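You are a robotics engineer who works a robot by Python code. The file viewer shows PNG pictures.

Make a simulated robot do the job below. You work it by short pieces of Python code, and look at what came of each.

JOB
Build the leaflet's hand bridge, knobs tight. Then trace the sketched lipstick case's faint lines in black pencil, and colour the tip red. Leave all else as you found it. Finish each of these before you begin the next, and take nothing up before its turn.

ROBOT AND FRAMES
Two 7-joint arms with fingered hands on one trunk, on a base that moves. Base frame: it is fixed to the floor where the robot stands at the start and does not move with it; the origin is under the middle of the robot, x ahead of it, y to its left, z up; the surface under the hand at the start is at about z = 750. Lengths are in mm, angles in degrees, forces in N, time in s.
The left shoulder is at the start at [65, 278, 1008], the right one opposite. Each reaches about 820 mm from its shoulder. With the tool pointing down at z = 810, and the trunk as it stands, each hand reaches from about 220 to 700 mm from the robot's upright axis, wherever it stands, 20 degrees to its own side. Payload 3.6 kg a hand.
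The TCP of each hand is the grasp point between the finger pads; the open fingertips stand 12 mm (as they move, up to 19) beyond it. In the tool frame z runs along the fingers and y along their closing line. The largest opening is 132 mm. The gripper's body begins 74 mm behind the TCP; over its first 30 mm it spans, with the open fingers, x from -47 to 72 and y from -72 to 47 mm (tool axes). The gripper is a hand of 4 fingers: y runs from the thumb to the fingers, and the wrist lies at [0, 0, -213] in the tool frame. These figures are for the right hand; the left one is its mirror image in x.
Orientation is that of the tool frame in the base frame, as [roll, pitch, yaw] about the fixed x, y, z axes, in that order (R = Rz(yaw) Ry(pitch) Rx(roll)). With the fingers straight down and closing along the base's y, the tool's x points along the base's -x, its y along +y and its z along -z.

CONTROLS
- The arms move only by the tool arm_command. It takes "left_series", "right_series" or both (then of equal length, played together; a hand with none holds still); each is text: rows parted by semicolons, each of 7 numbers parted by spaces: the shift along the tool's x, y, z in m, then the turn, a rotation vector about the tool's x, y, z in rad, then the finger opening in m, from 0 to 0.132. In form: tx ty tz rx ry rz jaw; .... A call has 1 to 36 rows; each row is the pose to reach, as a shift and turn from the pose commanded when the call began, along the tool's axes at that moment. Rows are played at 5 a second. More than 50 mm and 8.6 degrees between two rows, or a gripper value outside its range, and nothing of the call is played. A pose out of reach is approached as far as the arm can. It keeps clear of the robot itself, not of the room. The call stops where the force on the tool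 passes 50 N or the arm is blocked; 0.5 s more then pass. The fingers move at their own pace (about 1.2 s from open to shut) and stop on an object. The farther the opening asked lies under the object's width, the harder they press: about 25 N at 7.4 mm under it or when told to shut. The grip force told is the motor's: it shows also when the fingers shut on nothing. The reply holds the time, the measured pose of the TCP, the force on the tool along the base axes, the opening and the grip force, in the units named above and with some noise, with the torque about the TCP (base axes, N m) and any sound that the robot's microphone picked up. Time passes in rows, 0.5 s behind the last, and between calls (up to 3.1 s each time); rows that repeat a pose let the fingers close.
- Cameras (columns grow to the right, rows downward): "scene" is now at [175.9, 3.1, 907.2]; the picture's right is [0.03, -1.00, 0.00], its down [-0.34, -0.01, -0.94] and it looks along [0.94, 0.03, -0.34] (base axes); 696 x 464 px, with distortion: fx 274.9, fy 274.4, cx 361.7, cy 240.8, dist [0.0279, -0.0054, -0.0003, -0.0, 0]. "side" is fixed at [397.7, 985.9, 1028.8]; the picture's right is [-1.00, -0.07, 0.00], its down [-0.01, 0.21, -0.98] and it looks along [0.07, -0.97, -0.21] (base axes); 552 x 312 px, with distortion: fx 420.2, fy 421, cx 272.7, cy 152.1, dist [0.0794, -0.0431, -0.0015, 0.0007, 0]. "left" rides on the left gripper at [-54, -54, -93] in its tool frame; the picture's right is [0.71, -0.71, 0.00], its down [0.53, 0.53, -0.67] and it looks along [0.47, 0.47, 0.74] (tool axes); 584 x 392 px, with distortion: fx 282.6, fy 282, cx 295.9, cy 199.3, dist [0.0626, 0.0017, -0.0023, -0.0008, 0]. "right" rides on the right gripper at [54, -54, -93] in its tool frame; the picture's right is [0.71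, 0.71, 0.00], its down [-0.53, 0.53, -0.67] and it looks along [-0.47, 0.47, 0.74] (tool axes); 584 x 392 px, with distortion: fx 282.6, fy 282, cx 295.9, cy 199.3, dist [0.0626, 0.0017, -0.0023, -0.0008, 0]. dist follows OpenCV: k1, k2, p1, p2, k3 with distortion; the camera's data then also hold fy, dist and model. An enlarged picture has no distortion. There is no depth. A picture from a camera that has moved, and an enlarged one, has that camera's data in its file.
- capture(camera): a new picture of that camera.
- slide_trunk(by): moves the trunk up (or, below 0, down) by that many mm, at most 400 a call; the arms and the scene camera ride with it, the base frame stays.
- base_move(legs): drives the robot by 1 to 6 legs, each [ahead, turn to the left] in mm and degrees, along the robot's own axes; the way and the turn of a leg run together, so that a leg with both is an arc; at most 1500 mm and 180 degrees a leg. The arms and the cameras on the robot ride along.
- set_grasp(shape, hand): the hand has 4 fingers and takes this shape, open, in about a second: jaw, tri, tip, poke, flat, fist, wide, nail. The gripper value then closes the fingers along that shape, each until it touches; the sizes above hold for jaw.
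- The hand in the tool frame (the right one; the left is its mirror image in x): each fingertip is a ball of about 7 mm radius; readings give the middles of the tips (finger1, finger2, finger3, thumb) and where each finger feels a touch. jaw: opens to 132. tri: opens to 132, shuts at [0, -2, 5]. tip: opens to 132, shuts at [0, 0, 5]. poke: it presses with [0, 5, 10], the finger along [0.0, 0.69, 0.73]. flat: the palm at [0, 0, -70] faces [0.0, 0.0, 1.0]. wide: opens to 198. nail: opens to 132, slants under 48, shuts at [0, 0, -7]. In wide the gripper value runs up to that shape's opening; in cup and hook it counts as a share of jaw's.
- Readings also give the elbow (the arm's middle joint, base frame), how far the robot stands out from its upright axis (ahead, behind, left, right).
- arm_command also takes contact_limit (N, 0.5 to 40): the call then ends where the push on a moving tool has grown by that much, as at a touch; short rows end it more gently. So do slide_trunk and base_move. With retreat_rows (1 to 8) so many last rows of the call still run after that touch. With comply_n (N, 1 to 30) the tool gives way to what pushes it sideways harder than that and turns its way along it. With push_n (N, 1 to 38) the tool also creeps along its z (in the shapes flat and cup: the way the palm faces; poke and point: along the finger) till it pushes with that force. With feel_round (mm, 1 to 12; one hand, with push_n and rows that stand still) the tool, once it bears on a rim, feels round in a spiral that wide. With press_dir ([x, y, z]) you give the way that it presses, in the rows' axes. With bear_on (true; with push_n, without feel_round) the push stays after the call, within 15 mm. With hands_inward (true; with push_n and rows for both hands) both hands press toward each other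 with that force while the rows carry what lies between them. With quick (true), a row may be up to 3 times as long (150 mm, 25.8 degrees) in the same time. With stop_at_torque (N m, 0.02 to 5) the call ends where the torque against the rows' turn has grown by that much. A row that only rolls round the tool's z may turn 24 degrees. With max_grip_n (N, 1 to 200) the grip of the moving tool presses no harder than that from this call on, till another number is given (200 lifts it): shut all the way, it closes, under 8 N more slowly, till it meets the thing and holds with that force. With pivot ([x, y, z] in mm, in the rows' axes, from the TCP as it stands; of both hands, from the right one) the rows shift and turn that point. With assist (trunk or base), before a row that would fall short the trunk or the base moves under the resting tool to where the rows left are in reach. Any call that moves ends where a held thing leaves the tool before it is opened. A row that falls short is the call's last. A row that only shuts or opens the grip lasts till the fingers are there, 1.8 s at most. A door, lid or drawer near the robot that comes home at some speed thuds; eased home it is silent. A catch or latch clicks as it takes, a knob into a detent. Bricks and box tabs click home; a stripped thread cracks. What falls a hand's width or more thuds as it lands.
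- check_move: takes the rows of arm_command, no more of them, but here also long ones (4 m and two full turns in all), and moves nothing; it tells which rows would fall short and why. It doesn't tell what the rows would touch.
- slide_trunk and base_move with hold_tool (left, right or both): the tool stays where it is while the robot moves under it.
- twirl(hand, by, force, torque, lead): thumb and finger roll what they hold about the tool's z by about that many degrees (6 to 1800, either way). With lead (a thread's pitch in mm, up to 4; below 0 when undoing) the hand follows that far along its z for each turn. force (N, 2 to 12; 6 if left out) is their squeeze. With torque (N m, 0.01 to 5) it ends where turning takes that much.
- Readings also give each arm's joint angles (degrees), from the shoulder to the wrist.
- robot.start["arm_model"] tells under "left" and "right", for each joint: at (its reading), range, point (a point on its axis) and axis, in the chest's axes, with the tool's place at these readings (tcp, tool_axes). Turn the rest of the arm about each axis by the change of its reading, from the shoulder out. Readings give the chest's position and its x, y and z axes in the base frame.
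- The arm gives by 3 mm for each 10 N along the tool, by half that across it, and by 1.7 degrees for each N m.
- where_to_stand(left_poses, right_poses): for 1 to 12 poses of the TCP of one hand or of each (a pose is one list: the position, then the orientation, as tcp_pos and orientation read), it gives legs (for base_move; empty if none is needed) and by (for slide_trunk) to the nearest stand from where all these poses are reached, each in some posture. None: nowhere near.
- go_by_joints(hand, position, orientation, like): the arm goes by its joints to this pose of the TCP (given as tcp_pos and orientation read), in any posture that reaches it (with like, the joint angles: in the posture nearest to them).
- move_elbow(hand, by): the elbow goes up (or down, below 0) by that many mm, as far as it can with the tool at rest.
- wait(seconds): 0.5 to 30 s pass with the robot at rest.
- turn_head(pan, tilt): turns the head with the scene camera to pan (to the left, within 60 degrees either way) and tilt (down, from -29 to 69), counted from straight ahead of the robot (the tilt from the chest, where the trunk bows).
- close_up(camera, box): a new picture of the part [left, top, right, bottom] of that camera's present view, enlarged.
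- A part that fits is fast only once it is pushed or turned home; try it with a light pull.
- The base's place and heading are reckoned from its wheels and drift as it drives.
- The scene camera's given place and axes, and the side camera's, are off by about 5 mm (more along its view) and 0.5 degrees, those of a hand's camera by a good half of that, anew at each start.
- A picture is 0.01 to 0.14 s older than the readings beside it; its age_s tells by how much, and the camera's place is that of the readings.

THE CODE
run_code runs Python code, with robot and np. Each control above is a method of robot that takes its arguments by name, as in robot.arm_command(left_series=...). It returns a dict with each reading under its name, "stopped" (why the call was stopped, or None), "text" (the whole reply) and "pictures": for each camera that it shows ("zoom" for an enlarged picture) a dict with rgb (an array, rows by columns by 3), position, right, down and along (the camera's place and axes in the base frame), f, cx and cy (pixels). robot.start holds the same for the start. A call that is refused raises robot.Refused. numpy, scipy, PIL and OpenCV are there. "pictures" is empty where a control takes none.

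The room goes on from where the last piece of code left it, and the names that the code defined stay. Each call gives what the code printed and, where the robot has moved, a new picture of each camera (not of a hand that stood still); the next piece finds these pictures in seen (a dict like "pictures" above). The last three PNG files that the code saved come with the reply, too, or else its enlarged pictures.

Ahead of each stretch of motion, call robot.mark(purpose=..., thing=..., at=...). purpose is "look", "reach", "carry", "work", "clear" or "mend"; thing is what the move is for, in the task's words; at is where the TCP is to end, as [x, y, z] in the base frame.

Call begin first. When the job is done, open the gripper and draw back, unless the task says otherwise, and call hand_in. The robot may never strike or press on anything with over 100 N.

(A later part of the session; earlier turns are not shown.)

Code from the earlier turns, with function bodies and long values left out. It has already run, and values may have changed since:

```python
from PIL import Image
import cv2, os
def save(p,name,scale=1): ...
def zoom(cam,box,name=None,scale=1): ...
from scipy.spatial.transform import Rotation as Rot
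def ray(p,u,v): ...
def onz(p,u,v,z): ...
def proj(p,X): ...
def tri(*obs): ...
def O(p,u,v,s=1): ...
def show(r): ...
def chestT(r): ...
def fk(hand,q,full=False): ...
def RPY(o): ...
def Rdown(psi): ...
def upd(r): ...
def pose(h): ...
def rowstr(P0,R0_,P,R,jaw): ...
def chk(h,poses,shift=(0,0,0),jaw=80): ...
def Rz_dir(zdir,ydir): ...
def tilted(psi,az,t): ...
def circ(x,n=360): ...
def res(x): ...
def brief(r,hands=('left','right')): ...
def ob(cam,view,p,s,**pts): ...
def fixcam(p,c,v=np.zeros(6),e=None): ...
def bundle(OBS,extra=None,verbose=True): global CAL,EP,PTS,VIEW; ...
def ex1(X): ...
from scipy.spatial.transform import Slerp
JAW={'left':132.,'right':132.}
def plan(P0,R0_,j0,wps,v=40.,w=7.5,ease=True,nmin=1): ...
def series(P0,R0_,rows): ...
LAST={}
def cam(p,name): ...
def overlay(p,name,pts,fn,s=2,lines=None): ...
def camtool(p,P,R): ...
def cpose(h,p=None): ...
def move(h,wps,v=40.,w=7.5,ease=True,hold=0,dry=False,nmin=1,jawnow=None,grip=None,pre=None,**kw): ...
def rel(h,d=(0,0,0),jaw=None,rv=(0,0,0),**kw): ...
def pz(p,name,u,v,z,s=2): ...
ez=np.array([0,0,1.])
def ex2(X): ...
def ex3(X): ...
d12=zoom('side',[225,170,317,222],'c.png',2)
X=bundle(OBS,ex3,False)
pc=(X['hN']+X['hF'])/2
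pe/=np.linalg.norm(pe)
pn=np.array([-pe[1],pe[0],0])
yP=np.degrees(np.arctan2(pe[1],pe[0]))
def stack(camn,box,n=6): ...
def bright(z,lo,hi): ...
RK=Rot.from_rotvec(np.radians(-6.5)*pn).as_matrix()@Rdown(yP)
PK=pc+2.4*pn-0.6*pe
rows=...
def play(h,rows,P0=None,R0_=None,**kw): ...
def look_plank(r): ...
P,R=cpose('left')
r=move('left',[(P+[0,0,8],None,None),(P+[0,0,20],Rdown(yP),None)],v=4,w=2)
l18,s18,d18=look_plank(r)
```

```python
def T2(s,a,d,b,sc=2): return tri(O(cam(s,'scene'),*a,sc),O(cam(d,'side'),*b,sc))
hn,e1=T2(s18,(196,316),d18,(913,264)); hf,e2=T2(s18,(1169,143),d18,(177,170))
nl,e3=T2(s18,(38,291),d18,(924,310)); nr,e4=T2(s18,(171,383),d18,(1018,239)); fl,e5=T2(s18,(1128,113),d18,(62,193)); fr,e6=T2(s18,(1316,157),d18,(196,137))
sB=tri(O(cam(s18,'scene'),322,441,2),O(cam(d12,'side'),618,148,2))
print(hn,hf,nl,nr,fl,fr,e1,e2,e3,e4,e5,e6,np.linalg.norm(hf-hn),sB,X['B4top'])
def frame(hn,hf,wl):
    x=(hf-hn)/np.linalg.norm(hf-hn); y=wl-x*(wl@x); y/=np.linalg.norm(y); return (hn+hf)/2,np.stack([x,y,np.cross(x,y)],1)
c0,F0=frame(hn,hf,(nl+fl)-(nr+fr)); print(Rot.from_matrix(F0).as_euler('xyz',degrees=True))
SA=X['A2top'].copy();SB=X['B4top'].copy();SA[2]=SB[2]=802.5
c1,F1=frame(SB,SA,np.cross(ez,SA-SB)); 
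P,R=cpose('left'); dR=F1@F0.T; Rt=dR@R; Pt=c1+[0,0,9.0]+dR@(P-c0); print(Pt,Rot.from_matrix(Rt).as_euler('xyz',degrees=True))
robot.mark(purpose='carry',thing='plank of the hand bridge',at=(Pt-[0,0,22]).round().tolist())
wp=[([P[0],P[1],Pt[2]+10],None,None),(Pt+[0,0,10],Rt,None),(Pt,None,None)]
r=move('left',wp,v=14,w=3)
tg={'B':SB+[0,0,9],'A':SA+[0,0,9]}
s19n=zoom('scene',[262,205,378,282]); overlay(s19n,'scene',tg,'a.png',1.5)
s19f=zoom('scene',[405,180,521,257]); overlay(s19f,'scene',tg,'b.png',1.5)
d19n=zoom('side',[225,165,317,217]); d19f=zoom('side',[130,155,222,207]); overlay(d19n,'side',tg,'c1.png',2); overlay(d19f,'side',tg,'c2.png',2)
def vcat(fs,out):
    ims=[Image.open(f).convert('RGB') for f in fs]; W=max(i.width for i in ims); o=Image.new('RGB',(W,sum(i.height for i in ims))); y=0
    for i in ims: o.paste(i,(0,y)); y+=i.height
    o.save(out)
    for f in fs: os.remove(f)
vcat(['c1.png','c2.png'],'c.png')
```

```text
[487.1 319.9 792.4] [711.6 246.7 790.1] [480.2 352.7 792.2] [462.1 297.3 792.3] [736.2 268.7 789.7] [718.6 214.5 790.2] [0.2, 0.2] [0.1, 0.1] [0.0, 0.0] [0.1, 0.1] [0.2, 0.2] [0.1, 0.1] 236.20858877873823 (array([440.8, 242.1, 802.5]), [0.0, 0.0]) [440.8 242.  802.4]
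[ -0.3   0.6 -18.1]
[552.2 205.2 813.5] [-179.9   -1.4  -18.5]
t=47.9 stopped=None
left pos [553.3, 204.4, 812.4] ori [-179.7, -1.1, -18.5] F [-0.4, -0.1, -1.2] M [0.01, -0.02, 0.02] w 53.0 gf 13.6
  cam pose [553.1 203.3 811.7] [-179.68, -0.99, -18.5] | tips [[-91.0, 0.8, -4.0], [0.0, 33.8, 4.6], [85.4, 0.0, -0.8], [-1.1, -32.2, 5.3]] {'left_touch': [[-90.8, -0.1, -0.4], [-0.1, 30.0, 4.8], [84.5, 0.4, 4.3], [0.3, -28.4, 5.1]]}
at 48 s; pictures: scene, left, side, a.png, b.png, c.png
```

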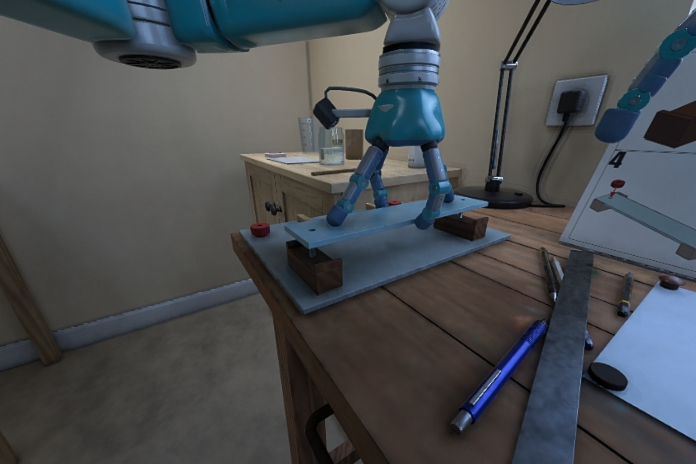

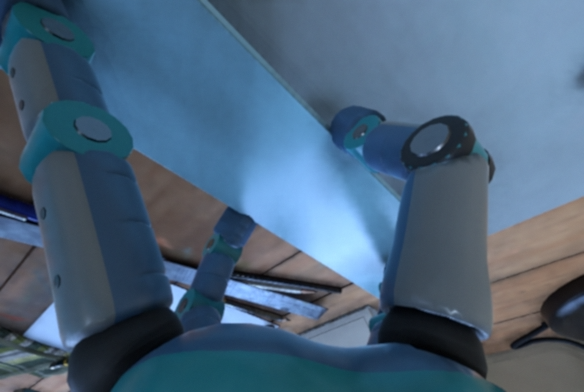

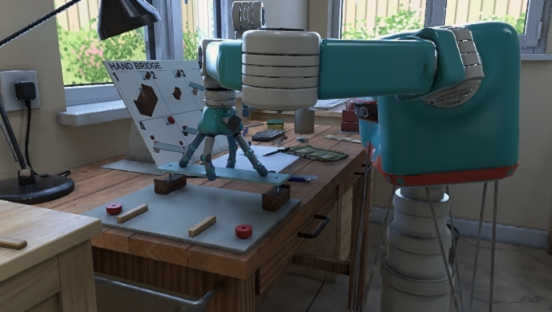

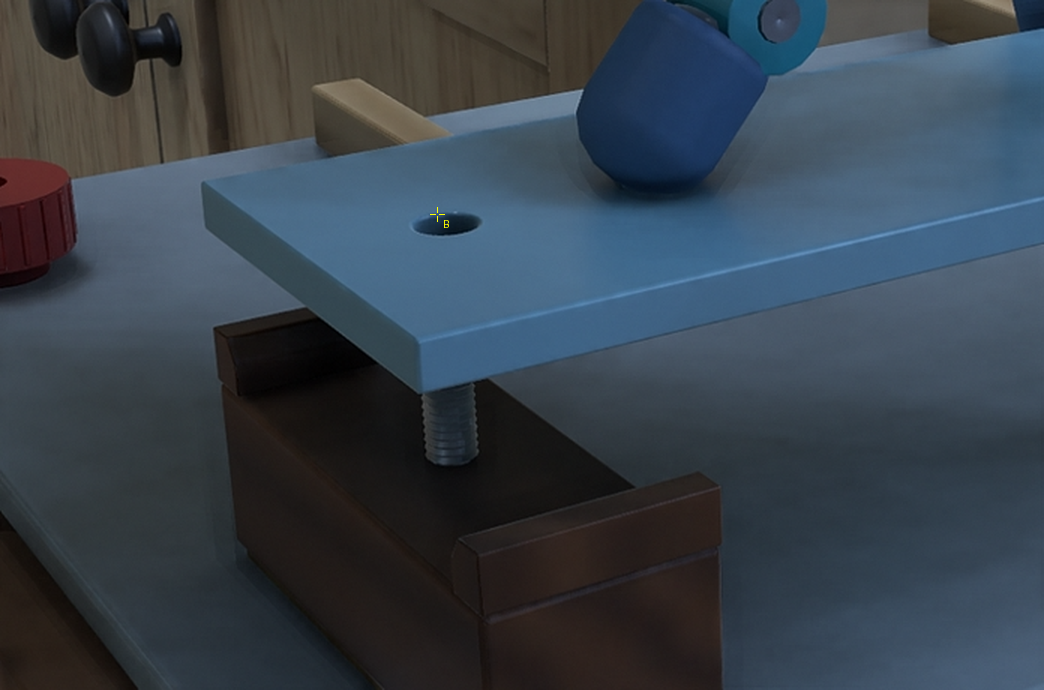

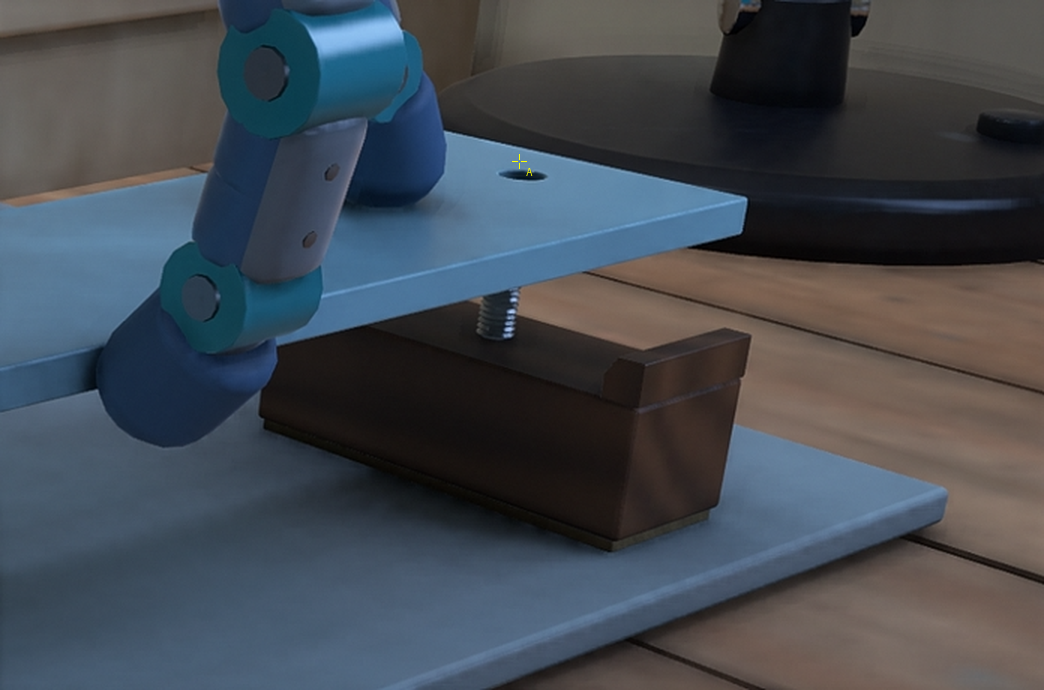

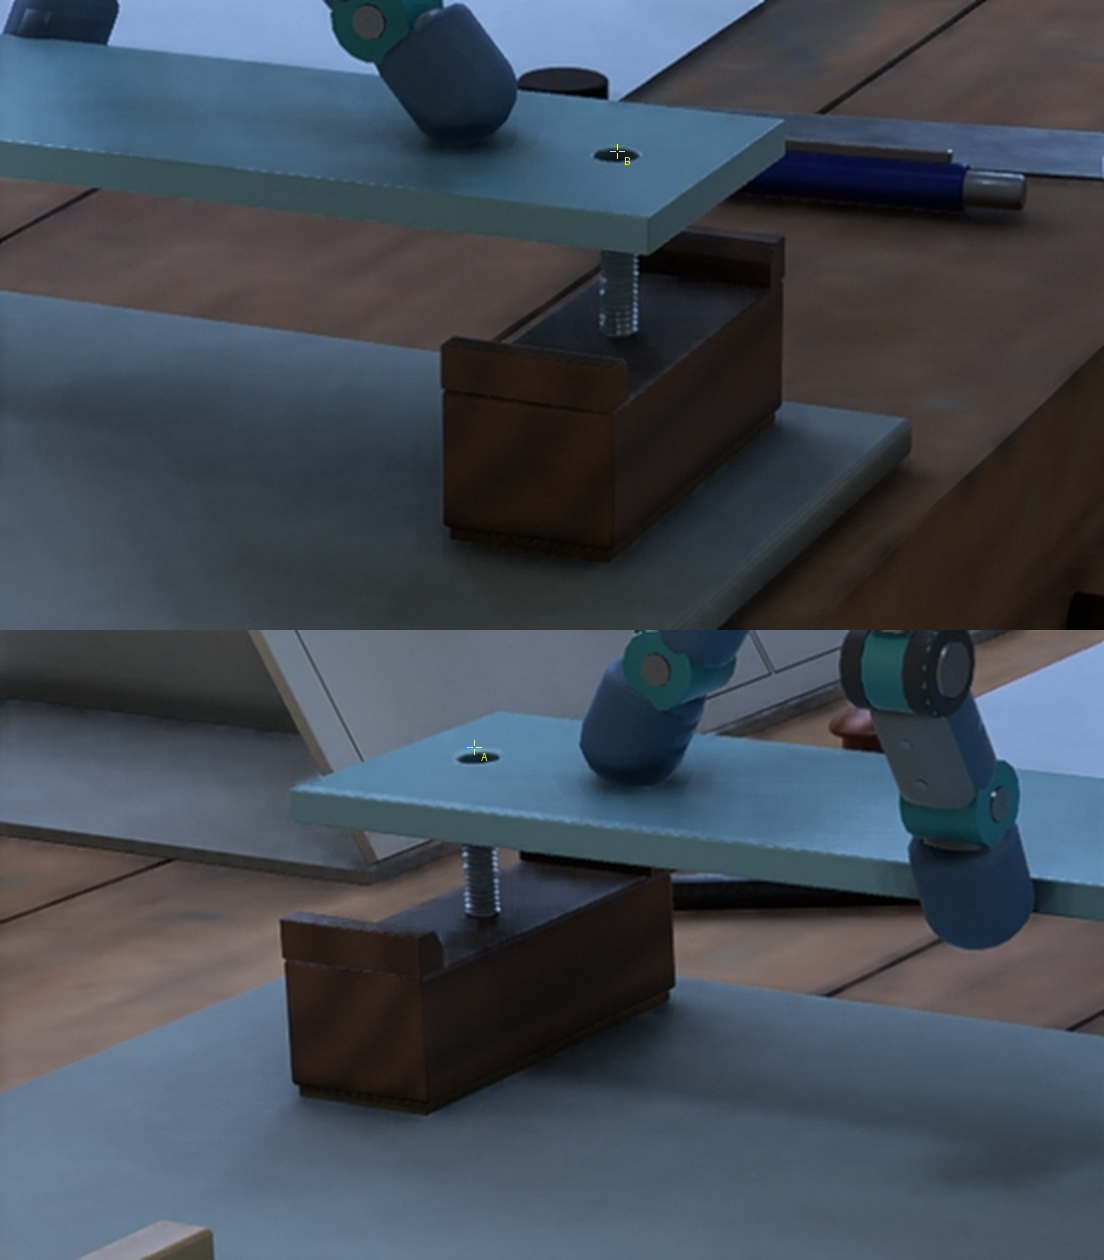

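```python
def T3(s,a,d,b,ss=1.5,sd=2): return tri(O(cam(s,'scene'),*a,ss),O(cam(d,'side'),*b,sd))
hn,e1=T3(s19n,(447,224),d19n,(616,155)); bn,e2=T3(s19n,(451,456),d19n,(618,331))
hf,e3=T3(s19f,(523,175),d19f,(478,127)); bf,e4=T3(s19f,(495,335),d19f,(482,282))
np.set_printoptions(precision=2,suppress=True)
print(hn,bn,hf,bf,e1,e2,e3,e4,SB,SA)
bd=(SA-SB)/np.linalg.norm(SA-SB); bn_=np.cross(ez,bd)
print('near',(hn-bn)@bd,(hn-bn)@bn_,(hn-SB)@bd,(hn-SB)@bn_,'far',(hf-bf)@bd,(hf-bf)@bn_,(hf-SA)@bd,(hf-SA)@bn_)
w=np.linalg.norm(onz(*O(cam(s19n,'scene'),413,226,1.5),hn[2])-onz(*O(cam(s19n,'scene'),482,222,1.5),hn[2])); w2=np.linalg.norm(onz(*O(cam(s19n,'scene'),424,456,1.5),bn[2])-onz(*O(cam(s19n,'scene'),479,453,1.5),bn[2]));print(w,w2)
```

```text
[441.14 240.91 810.54] [440.63 242.15 782.52] [664.63 164.02 809.53] [665.12 164.91 782.42] [0.0, 0.0] [0.1, 0.1] [0.1, 0.1] [0.0, 0.0] [440.8  241.98 802.5 ] [664.83 164.91 802.5 ]
near 0.8792740781231698 -1.0009690170434065 0.6674041169158534 -0.8969693937611155 far -0.1739687538493594 -1.0095988005954166 0.09840235183958349 -0.9138064165172503
7.422718183622513 6.161483021996736
at 48 s; pictures: none, as the robot has not moved
```

```python
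P,R=cpose('left')
R1_=Rot.from_rotvec(np.radians(-0.24)*bn_).as_matrix()@R; P1=P-0.35*bd+0.95*bn_
rows=[(P1,R1_,0)]+plan(P1,R1_,0,[(P1+[0,0,-6],None,None)],v=1.5,ease=False)+plan(P1+[0,0,-6],R1_,0,[(P1+[0,0,-24],None,None)],v=2.5,ease=False)
r=play('left',rows,contact_limit=4)
s20n=zoom('scene',[262,205,378,282],'a.png',1.5)
s20f=zoom('scene',[405,180,521,257],'b.png',1.5)
d20n=zoom('side',[225,165,317,217],'c1.png',2); d20f=zoom('side',[130,155,222,207],'c2.png',2); vcat(['c1.png','c2.png'],'c.png')
```

```text
t=51.5 stopped=stopped in row 13 (left hand): the force on the tool changed by as much as was asked; the commanded pose now lies on the row's line, as far along as the tool got
left pos [552.2, 203.2, 790.7] ori [-179.7, -1.1, -18.5] F [0.7, 0.3, -0.7] M [0.03, -0.03, 0.0] w 53.0 gf 13.8
  cam pose [551.73 205.03 789.83] [-179.77, -0.99, -18.48] | tips [[-90.2, -0.4, -4.2], [0.0, 33.8, 4.6], [85.4, 0.0, -0.8], [-1.1, -32.2, 5.3]] {'left_touch': [[-89.2, -0.2, 0.6], [0.0, 29.3, 5.5], [85.2, 0.3, 4.2], [0.1, -28.1, 5.2]]}
at 52 s; pictures: scene, left, side, a.png, b.png, c.png
```

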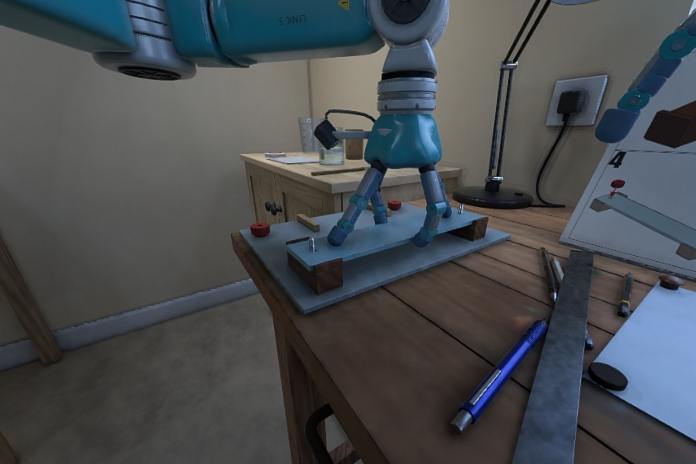

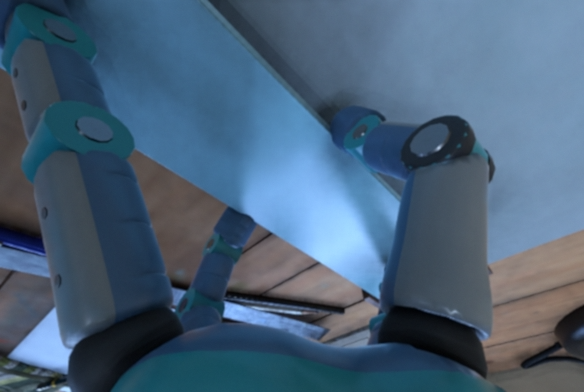

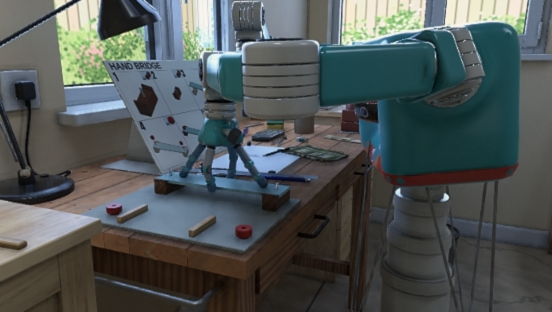

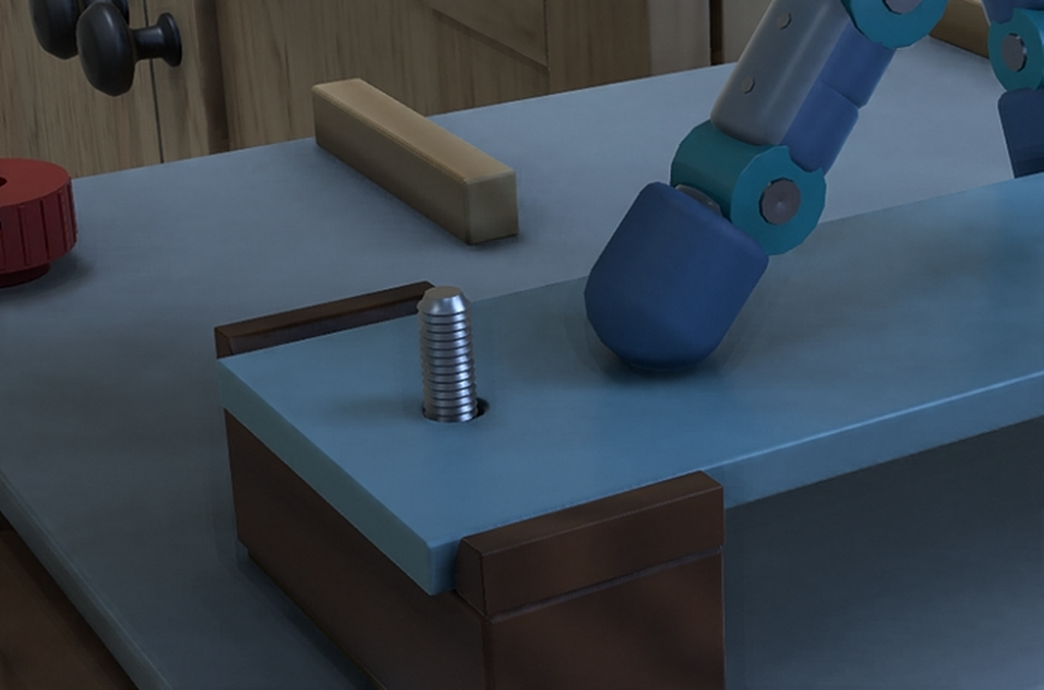

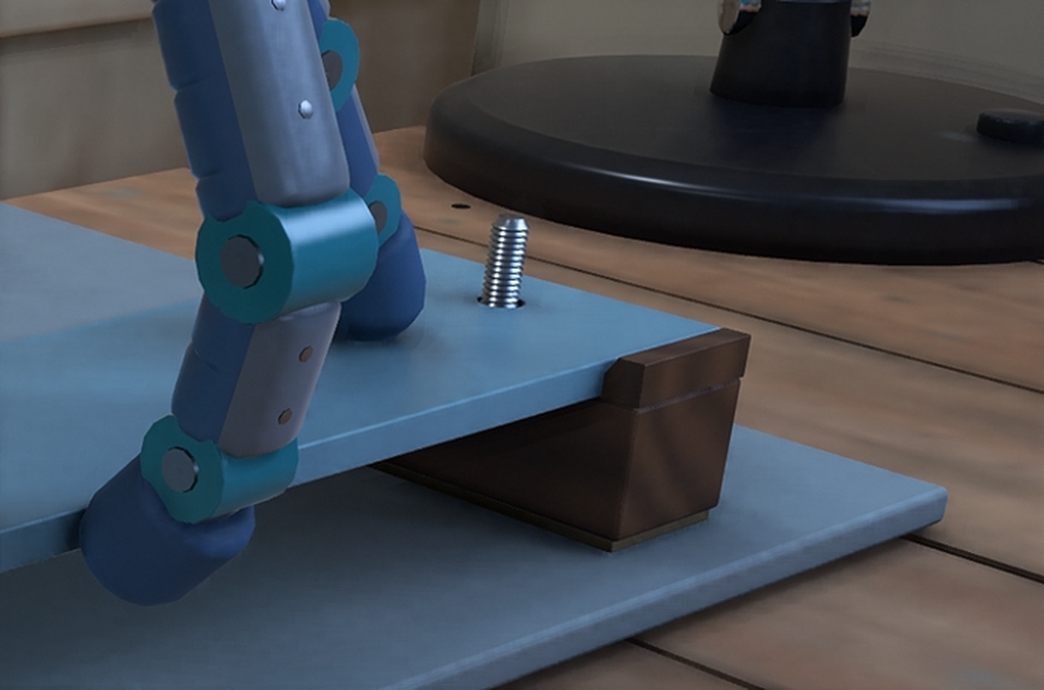

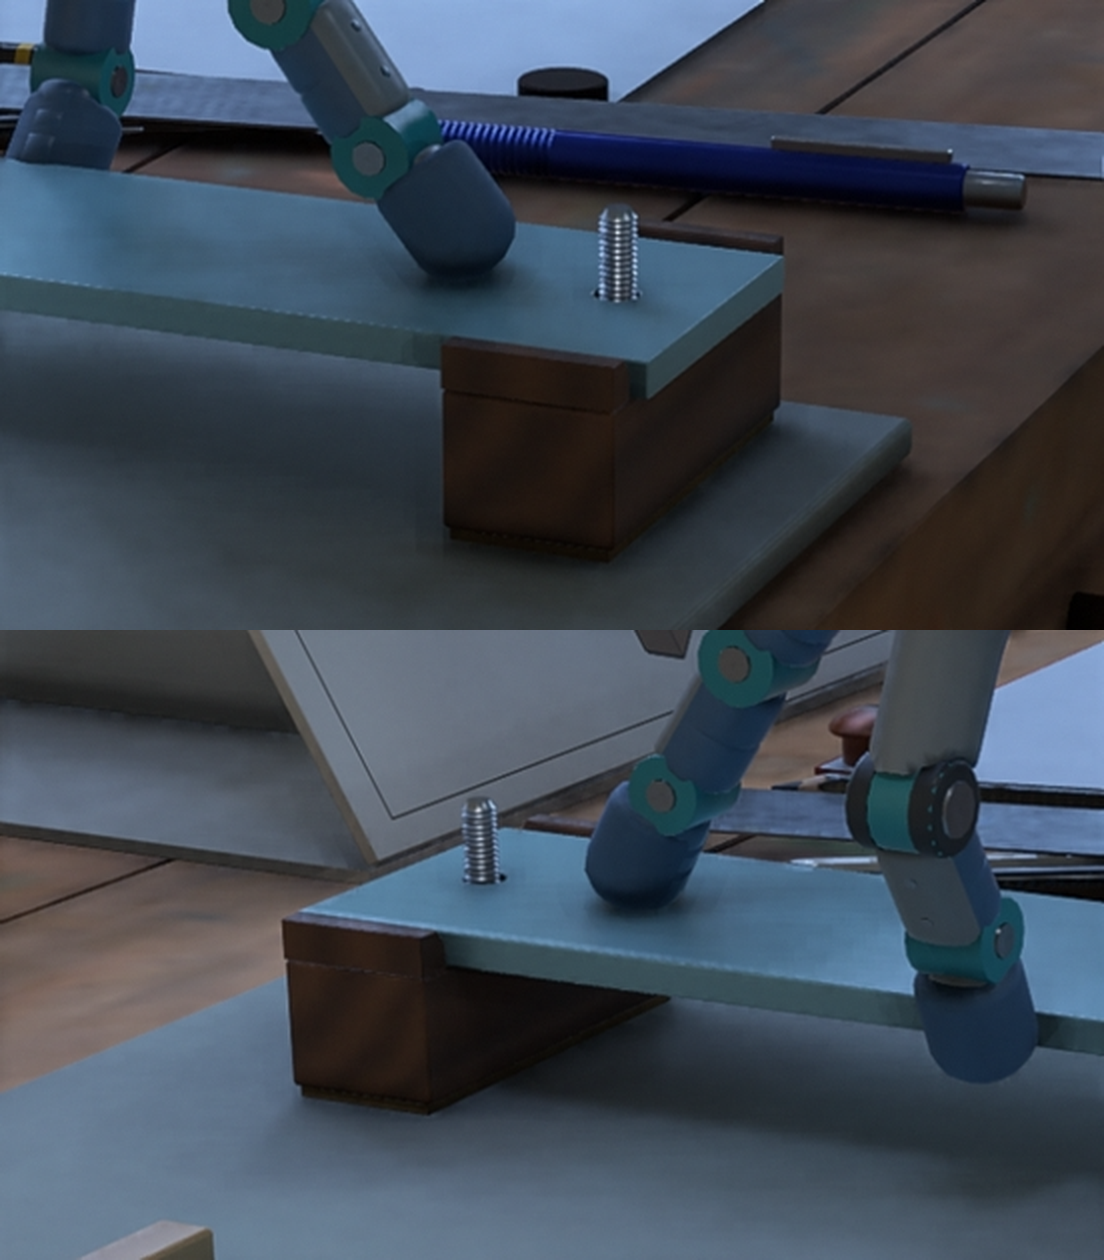

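```python
P,R=cpose('left')
KN=X['kN'].copy(); KF=X['kF'].copy(); print(KN,KF)
robot.mark(purpose='clear',thing='plank of the hand bridge',at=(P+[0,0,40]).round().tolist())
r=move('left',[],grip=76)
P,R=cpose('left')
robot.mark(purpose='reach',thing='first knob',at=[round(KN[0]),round(KN[1]),773])
wp=[(P+[0,0,50],None,76),([KN[0],KN[1],840],Rdown(290),50),([KN[0],KN[1],803],None,48)]
r=move('left',wp,v=38)
P,R=cpose('left')
l21=zoom('left',[200,80,400,214]); overlay(l21,'left',{'kN':KN,'ax':[P[0],P[1],KN[2]]},'a.png')
d21=zoom('side',[200,190,292,252]); overlay(d21,'side',{'kN':KN},'b.png')
```

```text
[482.09 389.76 773.67] [721.57 305.83 773.66]
t=52.9 stopped=None
left pos [551.7, 205.3, 789.5] ori [-179.7, -1.1, -18.5] F [-0.2, -0.7, -0.7] M [0.03, 0.0, -0.03] w 75.6 gf 0.1
  cam pose [552.64 204.53 790.7 ] [-179.71, -1.01, -18.45] | tips [[-95.7, -0.2, -7.7], [0.3, 45.7, 4.5], [95.9, -0.3, -9.2], [0.3, -44.4, 4.0]] {}
t=55.6 stopped=None
left pos [481.2, 390.3, 799.5] ori [-179.8, -0.4, -70.3] F [-0.4, -0.2, 0.6] M [-0.01, 0.02, -0.01] w 48.1 gf 0.1
  cam pose [481.12 390.79 800.48] [-179.86, -0.43, -70.34] | tips [[-92.7, -0.2, -6.9], [0.4, 31.6, 4.7], [93.8, 0.2, -6.7], [-0.5, -31.1, 4.9]] {}
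at 56 s; pictures: scene, left, side, a.png, b.png
```

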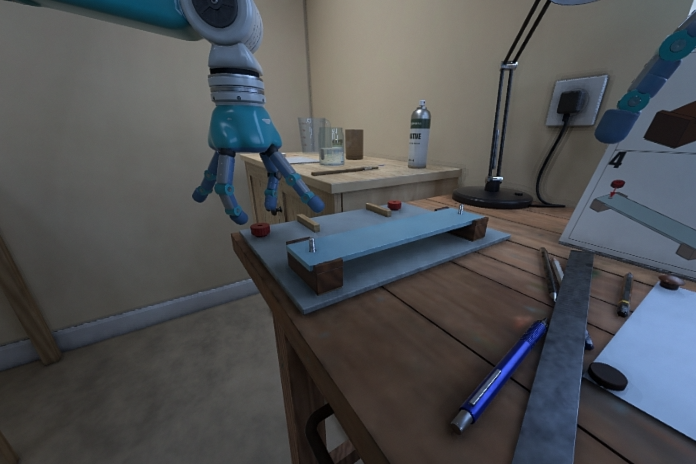

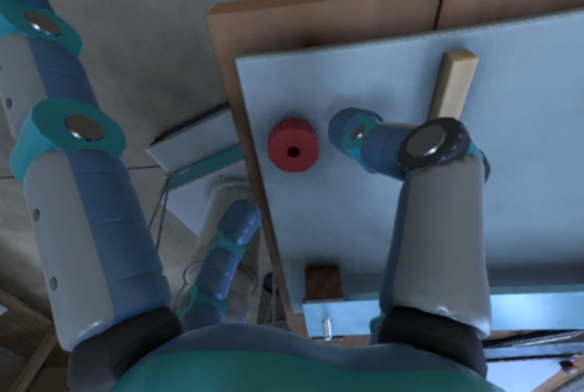

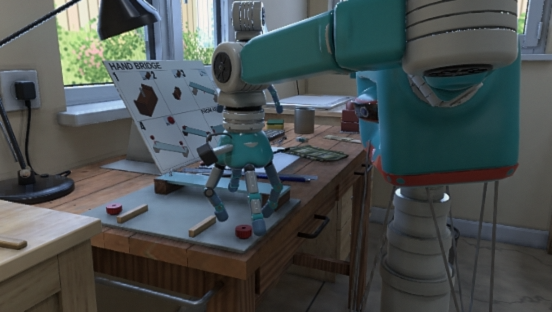

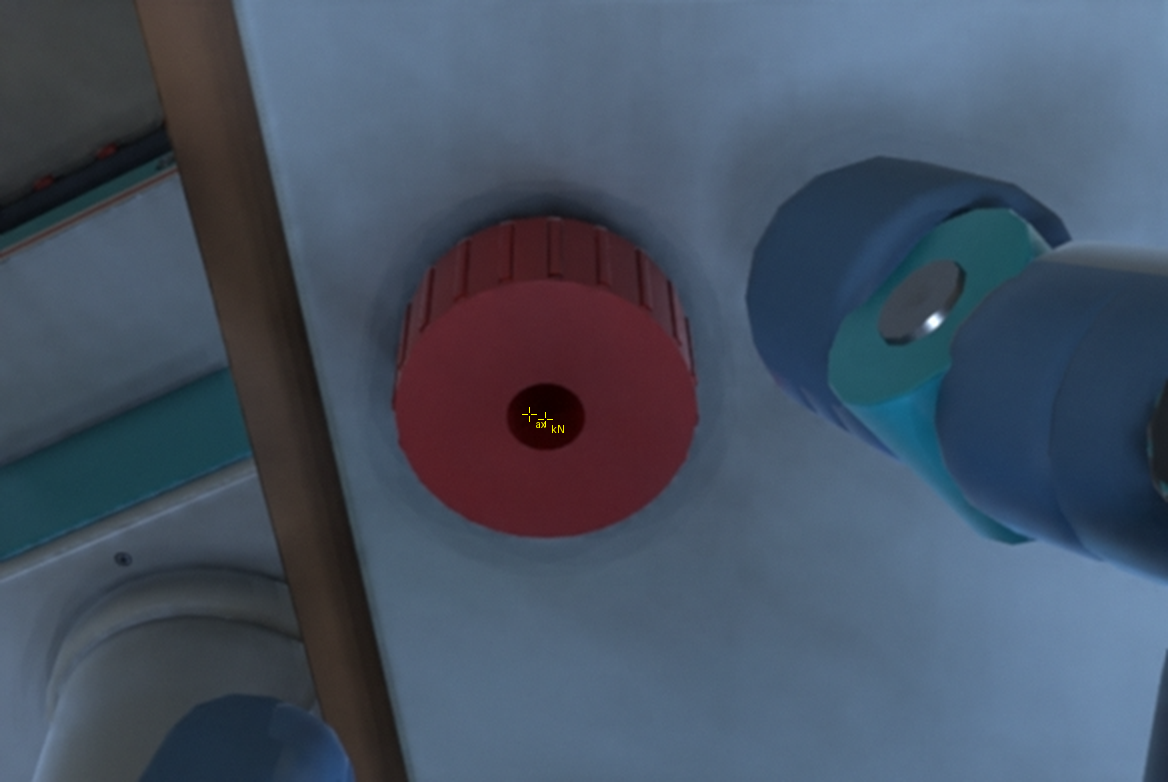

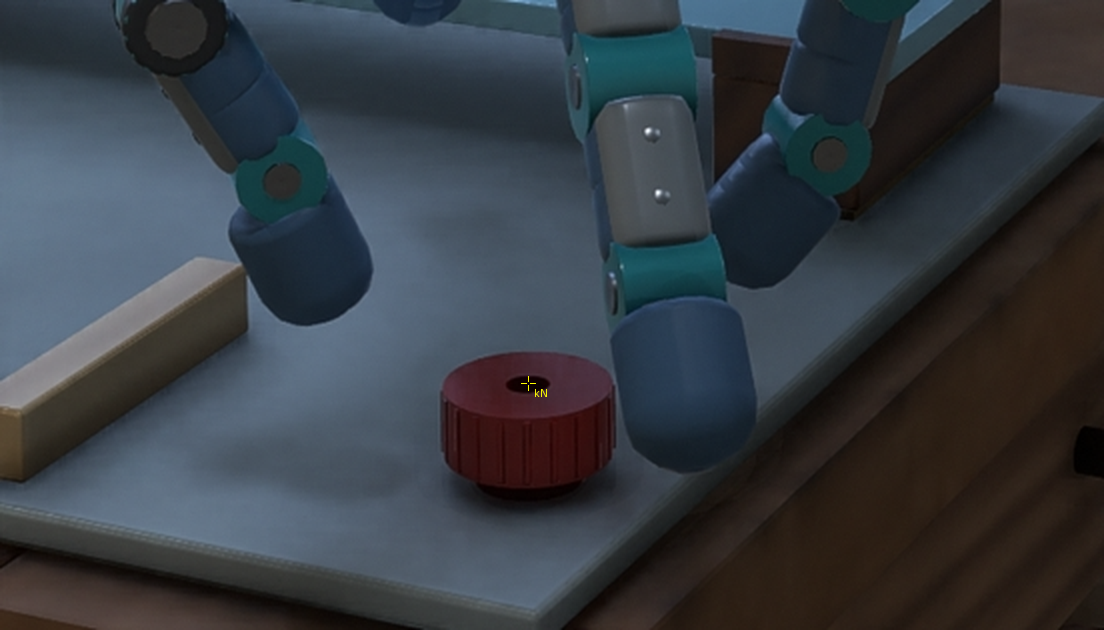

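```python
r=move('left',[([KN[0],KN[1],790],Rdown(289.7),42),([KN[0],KN[1],773],None,40)],v=12,grip=0,max_grip_n=10)
P,R=cpose('left')
l22=zoom('left',[220,120,370,220]); overlay(l22,'left',{'kN':KN,'ax':[P[0],P[1],KN[2]]},'a.png')
d22=zoom('side',[200,200,292,252]); overlay(d22,'side',{'kN':KN},'b.png')
s22=zoom('scene',[215,190,331,267]); overlay(s22,'scene',{'kN':KN},'c.png',1.5)
```

```text
t=58.4 stopped=None
left pos [482.3, 390.0, 774.1] ori [180.0, 0.0, -70.2] F [-1.0, -0.3, 0.1] M [0.01, 0.03, -0.03] w 21.3 gf 10.2
  cam pose [483.93 389.96 774.07] [-180.0, 0.13, -70.31] | tips [[-87.0, -0.6, -2.8], [1.3, 15.6, 4.8], [86.7, 0.2, -1.5], [-0.1, -15.3, 4.8]] {'left_touch': [None, [0.5, 12.2, 5.3], None, [0.0, -11.6, 4.7]]}
at 58 s; pictures: scene, left, side, a.png, b.png, c.png
```

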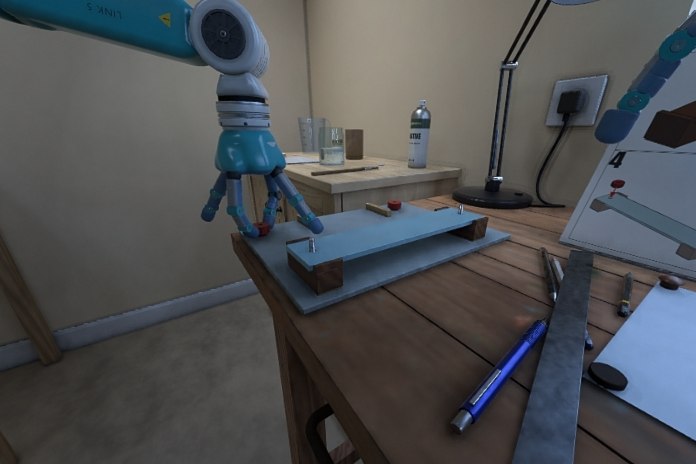

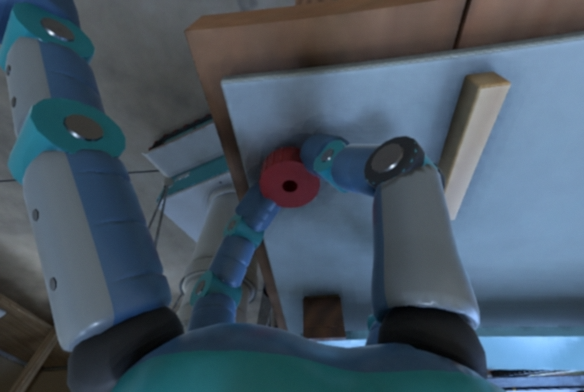

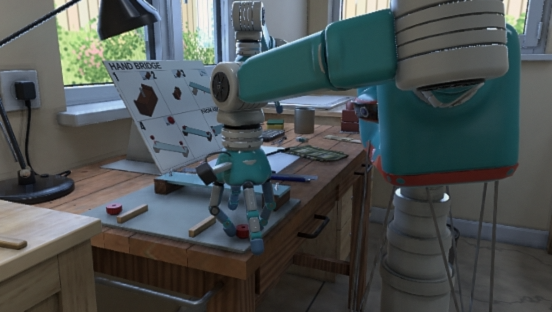

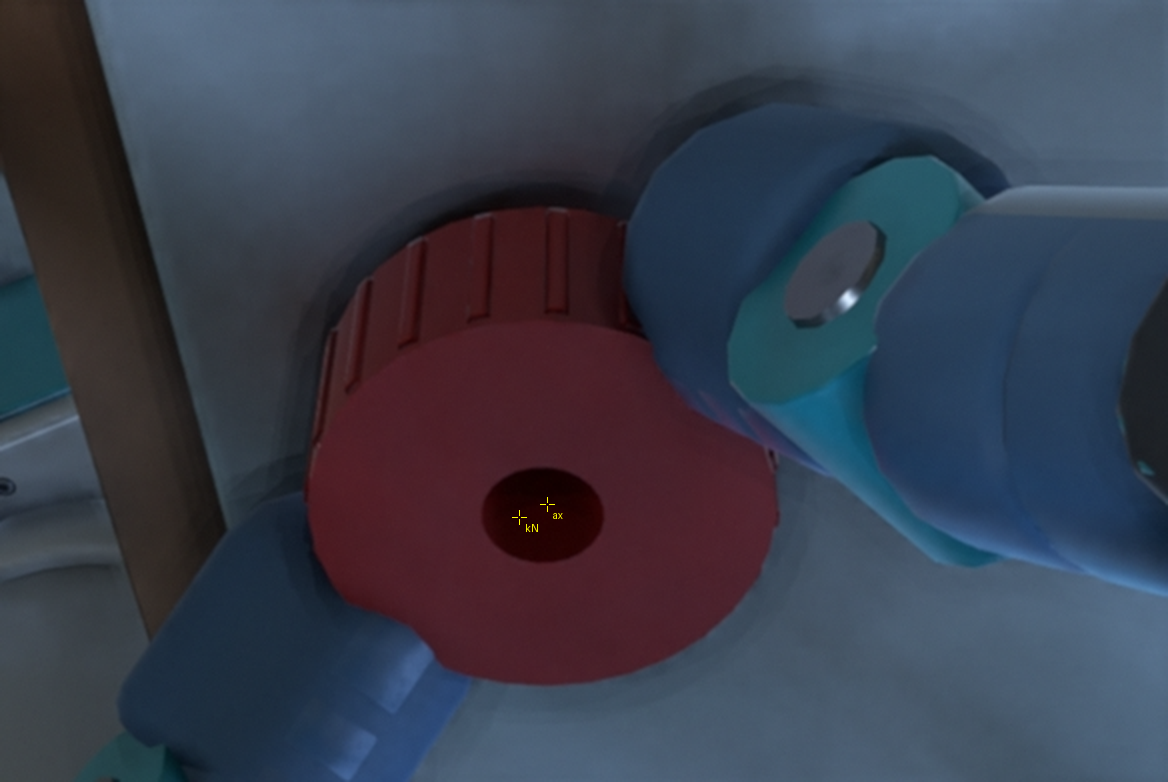

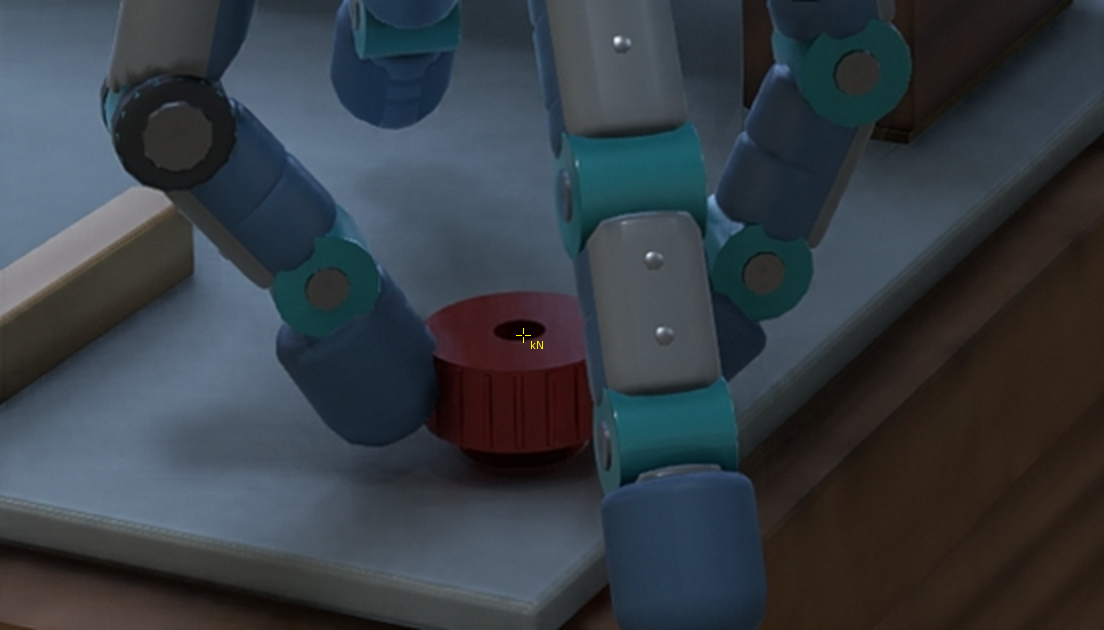

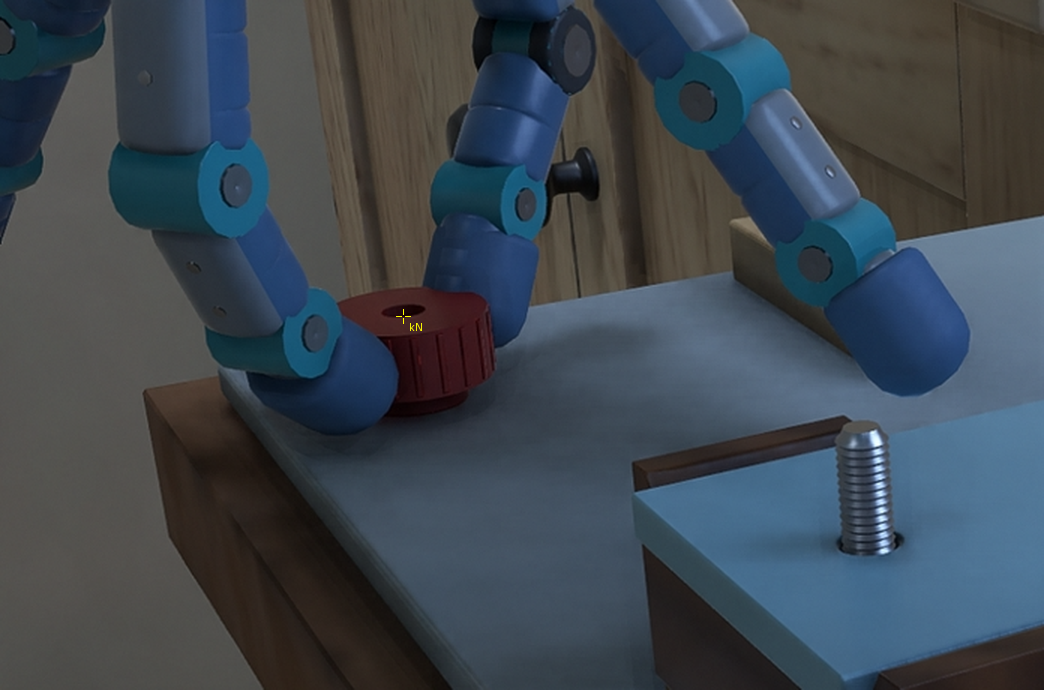

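```python
def resample(rows,n,P0,R0_,j0):
    Ps=np.array([P0]+[a[0] for a in rows]);Js=[j0]+[a[2] for a in rows];m=len(rows)
    sl=Slerp(np.arange(m+1),Rot.from_matrix(np.array([R0_]+[a[1] for a in rows])));out=[]
    for t in np.linspace(0,m,n+1)[1:]:
        out.append((np.array([np.interp(t,np.arange(m+1),Ps[:,k]) for k in range(3)]),sl(min(t,m)).as_matrix(),float(np.interp(t,np.arange(m+1),Js))))
    return out
def move2(wl,wr,vl=30,vr=40,w=7.5,dry=False,**kw):
    Pl,Rl=cpose('left');Pr,Rr=cpose('right')
    a=plan(Pl,Rl,JAW['left'],wl,vl,w);b=plan(Pr,Rr,JAW['right'],wr,vr,w);n=max(len(a),len(b))
    a=resample(a,n,Pl,Rl,JAW['left']);b=resample(b,n,Pr,Rr,JAW['right'])
    if dry: print(n,robot.check_move(left_series=series(Pl,Rl,a),right_series=series(Pr,Rr,b))['text']); return
    r=upd(robot.arm_command(left_series=series(Pl,Rl,a),right_series=series(Pr,Rr,b),**kw));JAW['left']=a[-1][2];JAW['right']=b[-1][2];LAST['r']=r;brief(r)
    for h in('left','right'):
        P,R=cpose(h); print(' ',h,'cam pose',P,Rot.from_matrix(R).as_euler('xyz',degrees=True).round(2).tolist(),'| tips',r[h+'_fingertips'],r.get(h+'_touch'))
    return r
P,R=cpose('left')
k=pz(l22,'left',543,515,774.3); kt=R.T@(k-P); print(kt)
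RK1=Rdown(300); PT=np.array([SB[0],SB[1],802.5+15.6+3.5])-RK1@kt
BC=(SA+SB)/2; BC[2]=788.5
RH=tilted(195,60,38); hdir=np.array([np.cos(np.radians(60)),np.sin(np.radians(60)),0])
PH=BC+58*bd+2*hdir+[0,0,15.5]
wl=[([P[0],P[1],835],None,None),(PT+[0,0,16],RK1,None),(PT,None,None)]
wr=[(PH-40*hdir+[0,0,70],RH,20),(PH+[0,0,8],None,0)]
move2(wl,wr,dry=True); print(PH,PT)
```

```text
[ 0.    0.34 -0.23]
10 every row is in reach
left fingertips at the last pose, as now bent (base frame): [[397.0, 316.0, 823.0], [427.0, 233.0, 816.0], [484.0, 166.0, 823.0], [454.0, 249.0, 816.0]]
right fingertips at the last pose, as now bent (base frame): [[546.0, 179.0, 779.0], [586.0, 249.0, 842.0], [674.0, 198.0, 841.0], [634.0, 128.0, 778.0]]
[608.66 186.31 804.  ] [441.09 242.15 821.37]
at 58 s; pictures: scene, side
```

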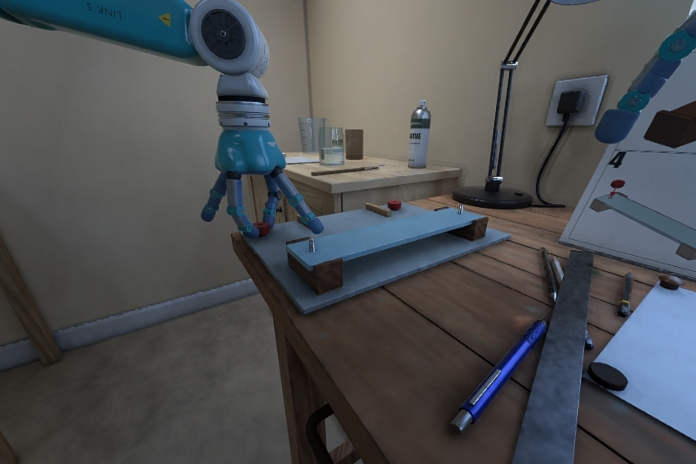

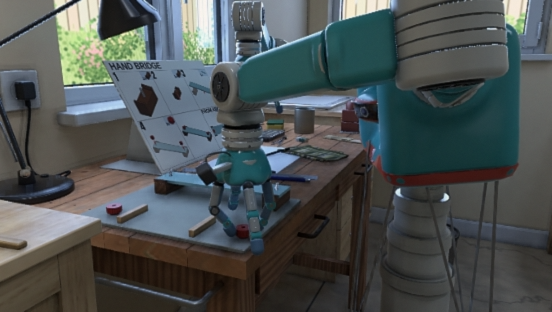

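```python
robot.mark(purpose='carry',thing='first knob',at=PT.round().tolist())
r=move2(wl,wr,vl=24,vr=28)
tg={'B':SB,'B+':SB+[0,0,19.1]}
s23=zoom('scene',[262,195,378,272]); overlay(s23,'scene',tg,'a.png',2)
d23=zoom('side',[225,160,317,212]); overlay(d23,'side',tg,'b.png',2)
l23=zoom('left',[220,120,370,220]); overlay(l23,'left',tg,'c.png',1.5)
```

```text
t=62.0 stopped=None
left pos [441.1, 239.5, 820.1] ori [-180.0, 0.1, -59.6] F [-0.4, 0.3, 0.9] M [0.0, 0.0, 0.0] w 21.3 gf 10.0
right pos [608.0, 187.1, 814.6] ori [151.0, 25.9, -171.7] F [0.7, 0.4, -0.5] M [-0.02, -0.02, 0.02] w 0.0 gf 25.0
  left cam pose [441.   241.98 820.82] [-179.95, 0.14, -59.62] | tips [[-75.6, 0.2, 4.1], [1.3, 15.6, 4.8], [76.2, 0.2, 4.0], [-0.1, -15.3, 4.8]] [None, [0.0, 11.8, 5.3], None, [-0.2, -11.8, 5.5]]
  right cam pose [608.23 188.71 813.91] [151.0, 25.88, -171.61] | tips [[5.7, 0.3, 6.1], [0.6, 5.1, 7.4], [-5.0, -0.2, 6.4], [-0.1, -5.6, 4.3]] None
at 62 s; pictures: scene, right, left, side, a.png, b.png, c.png
```

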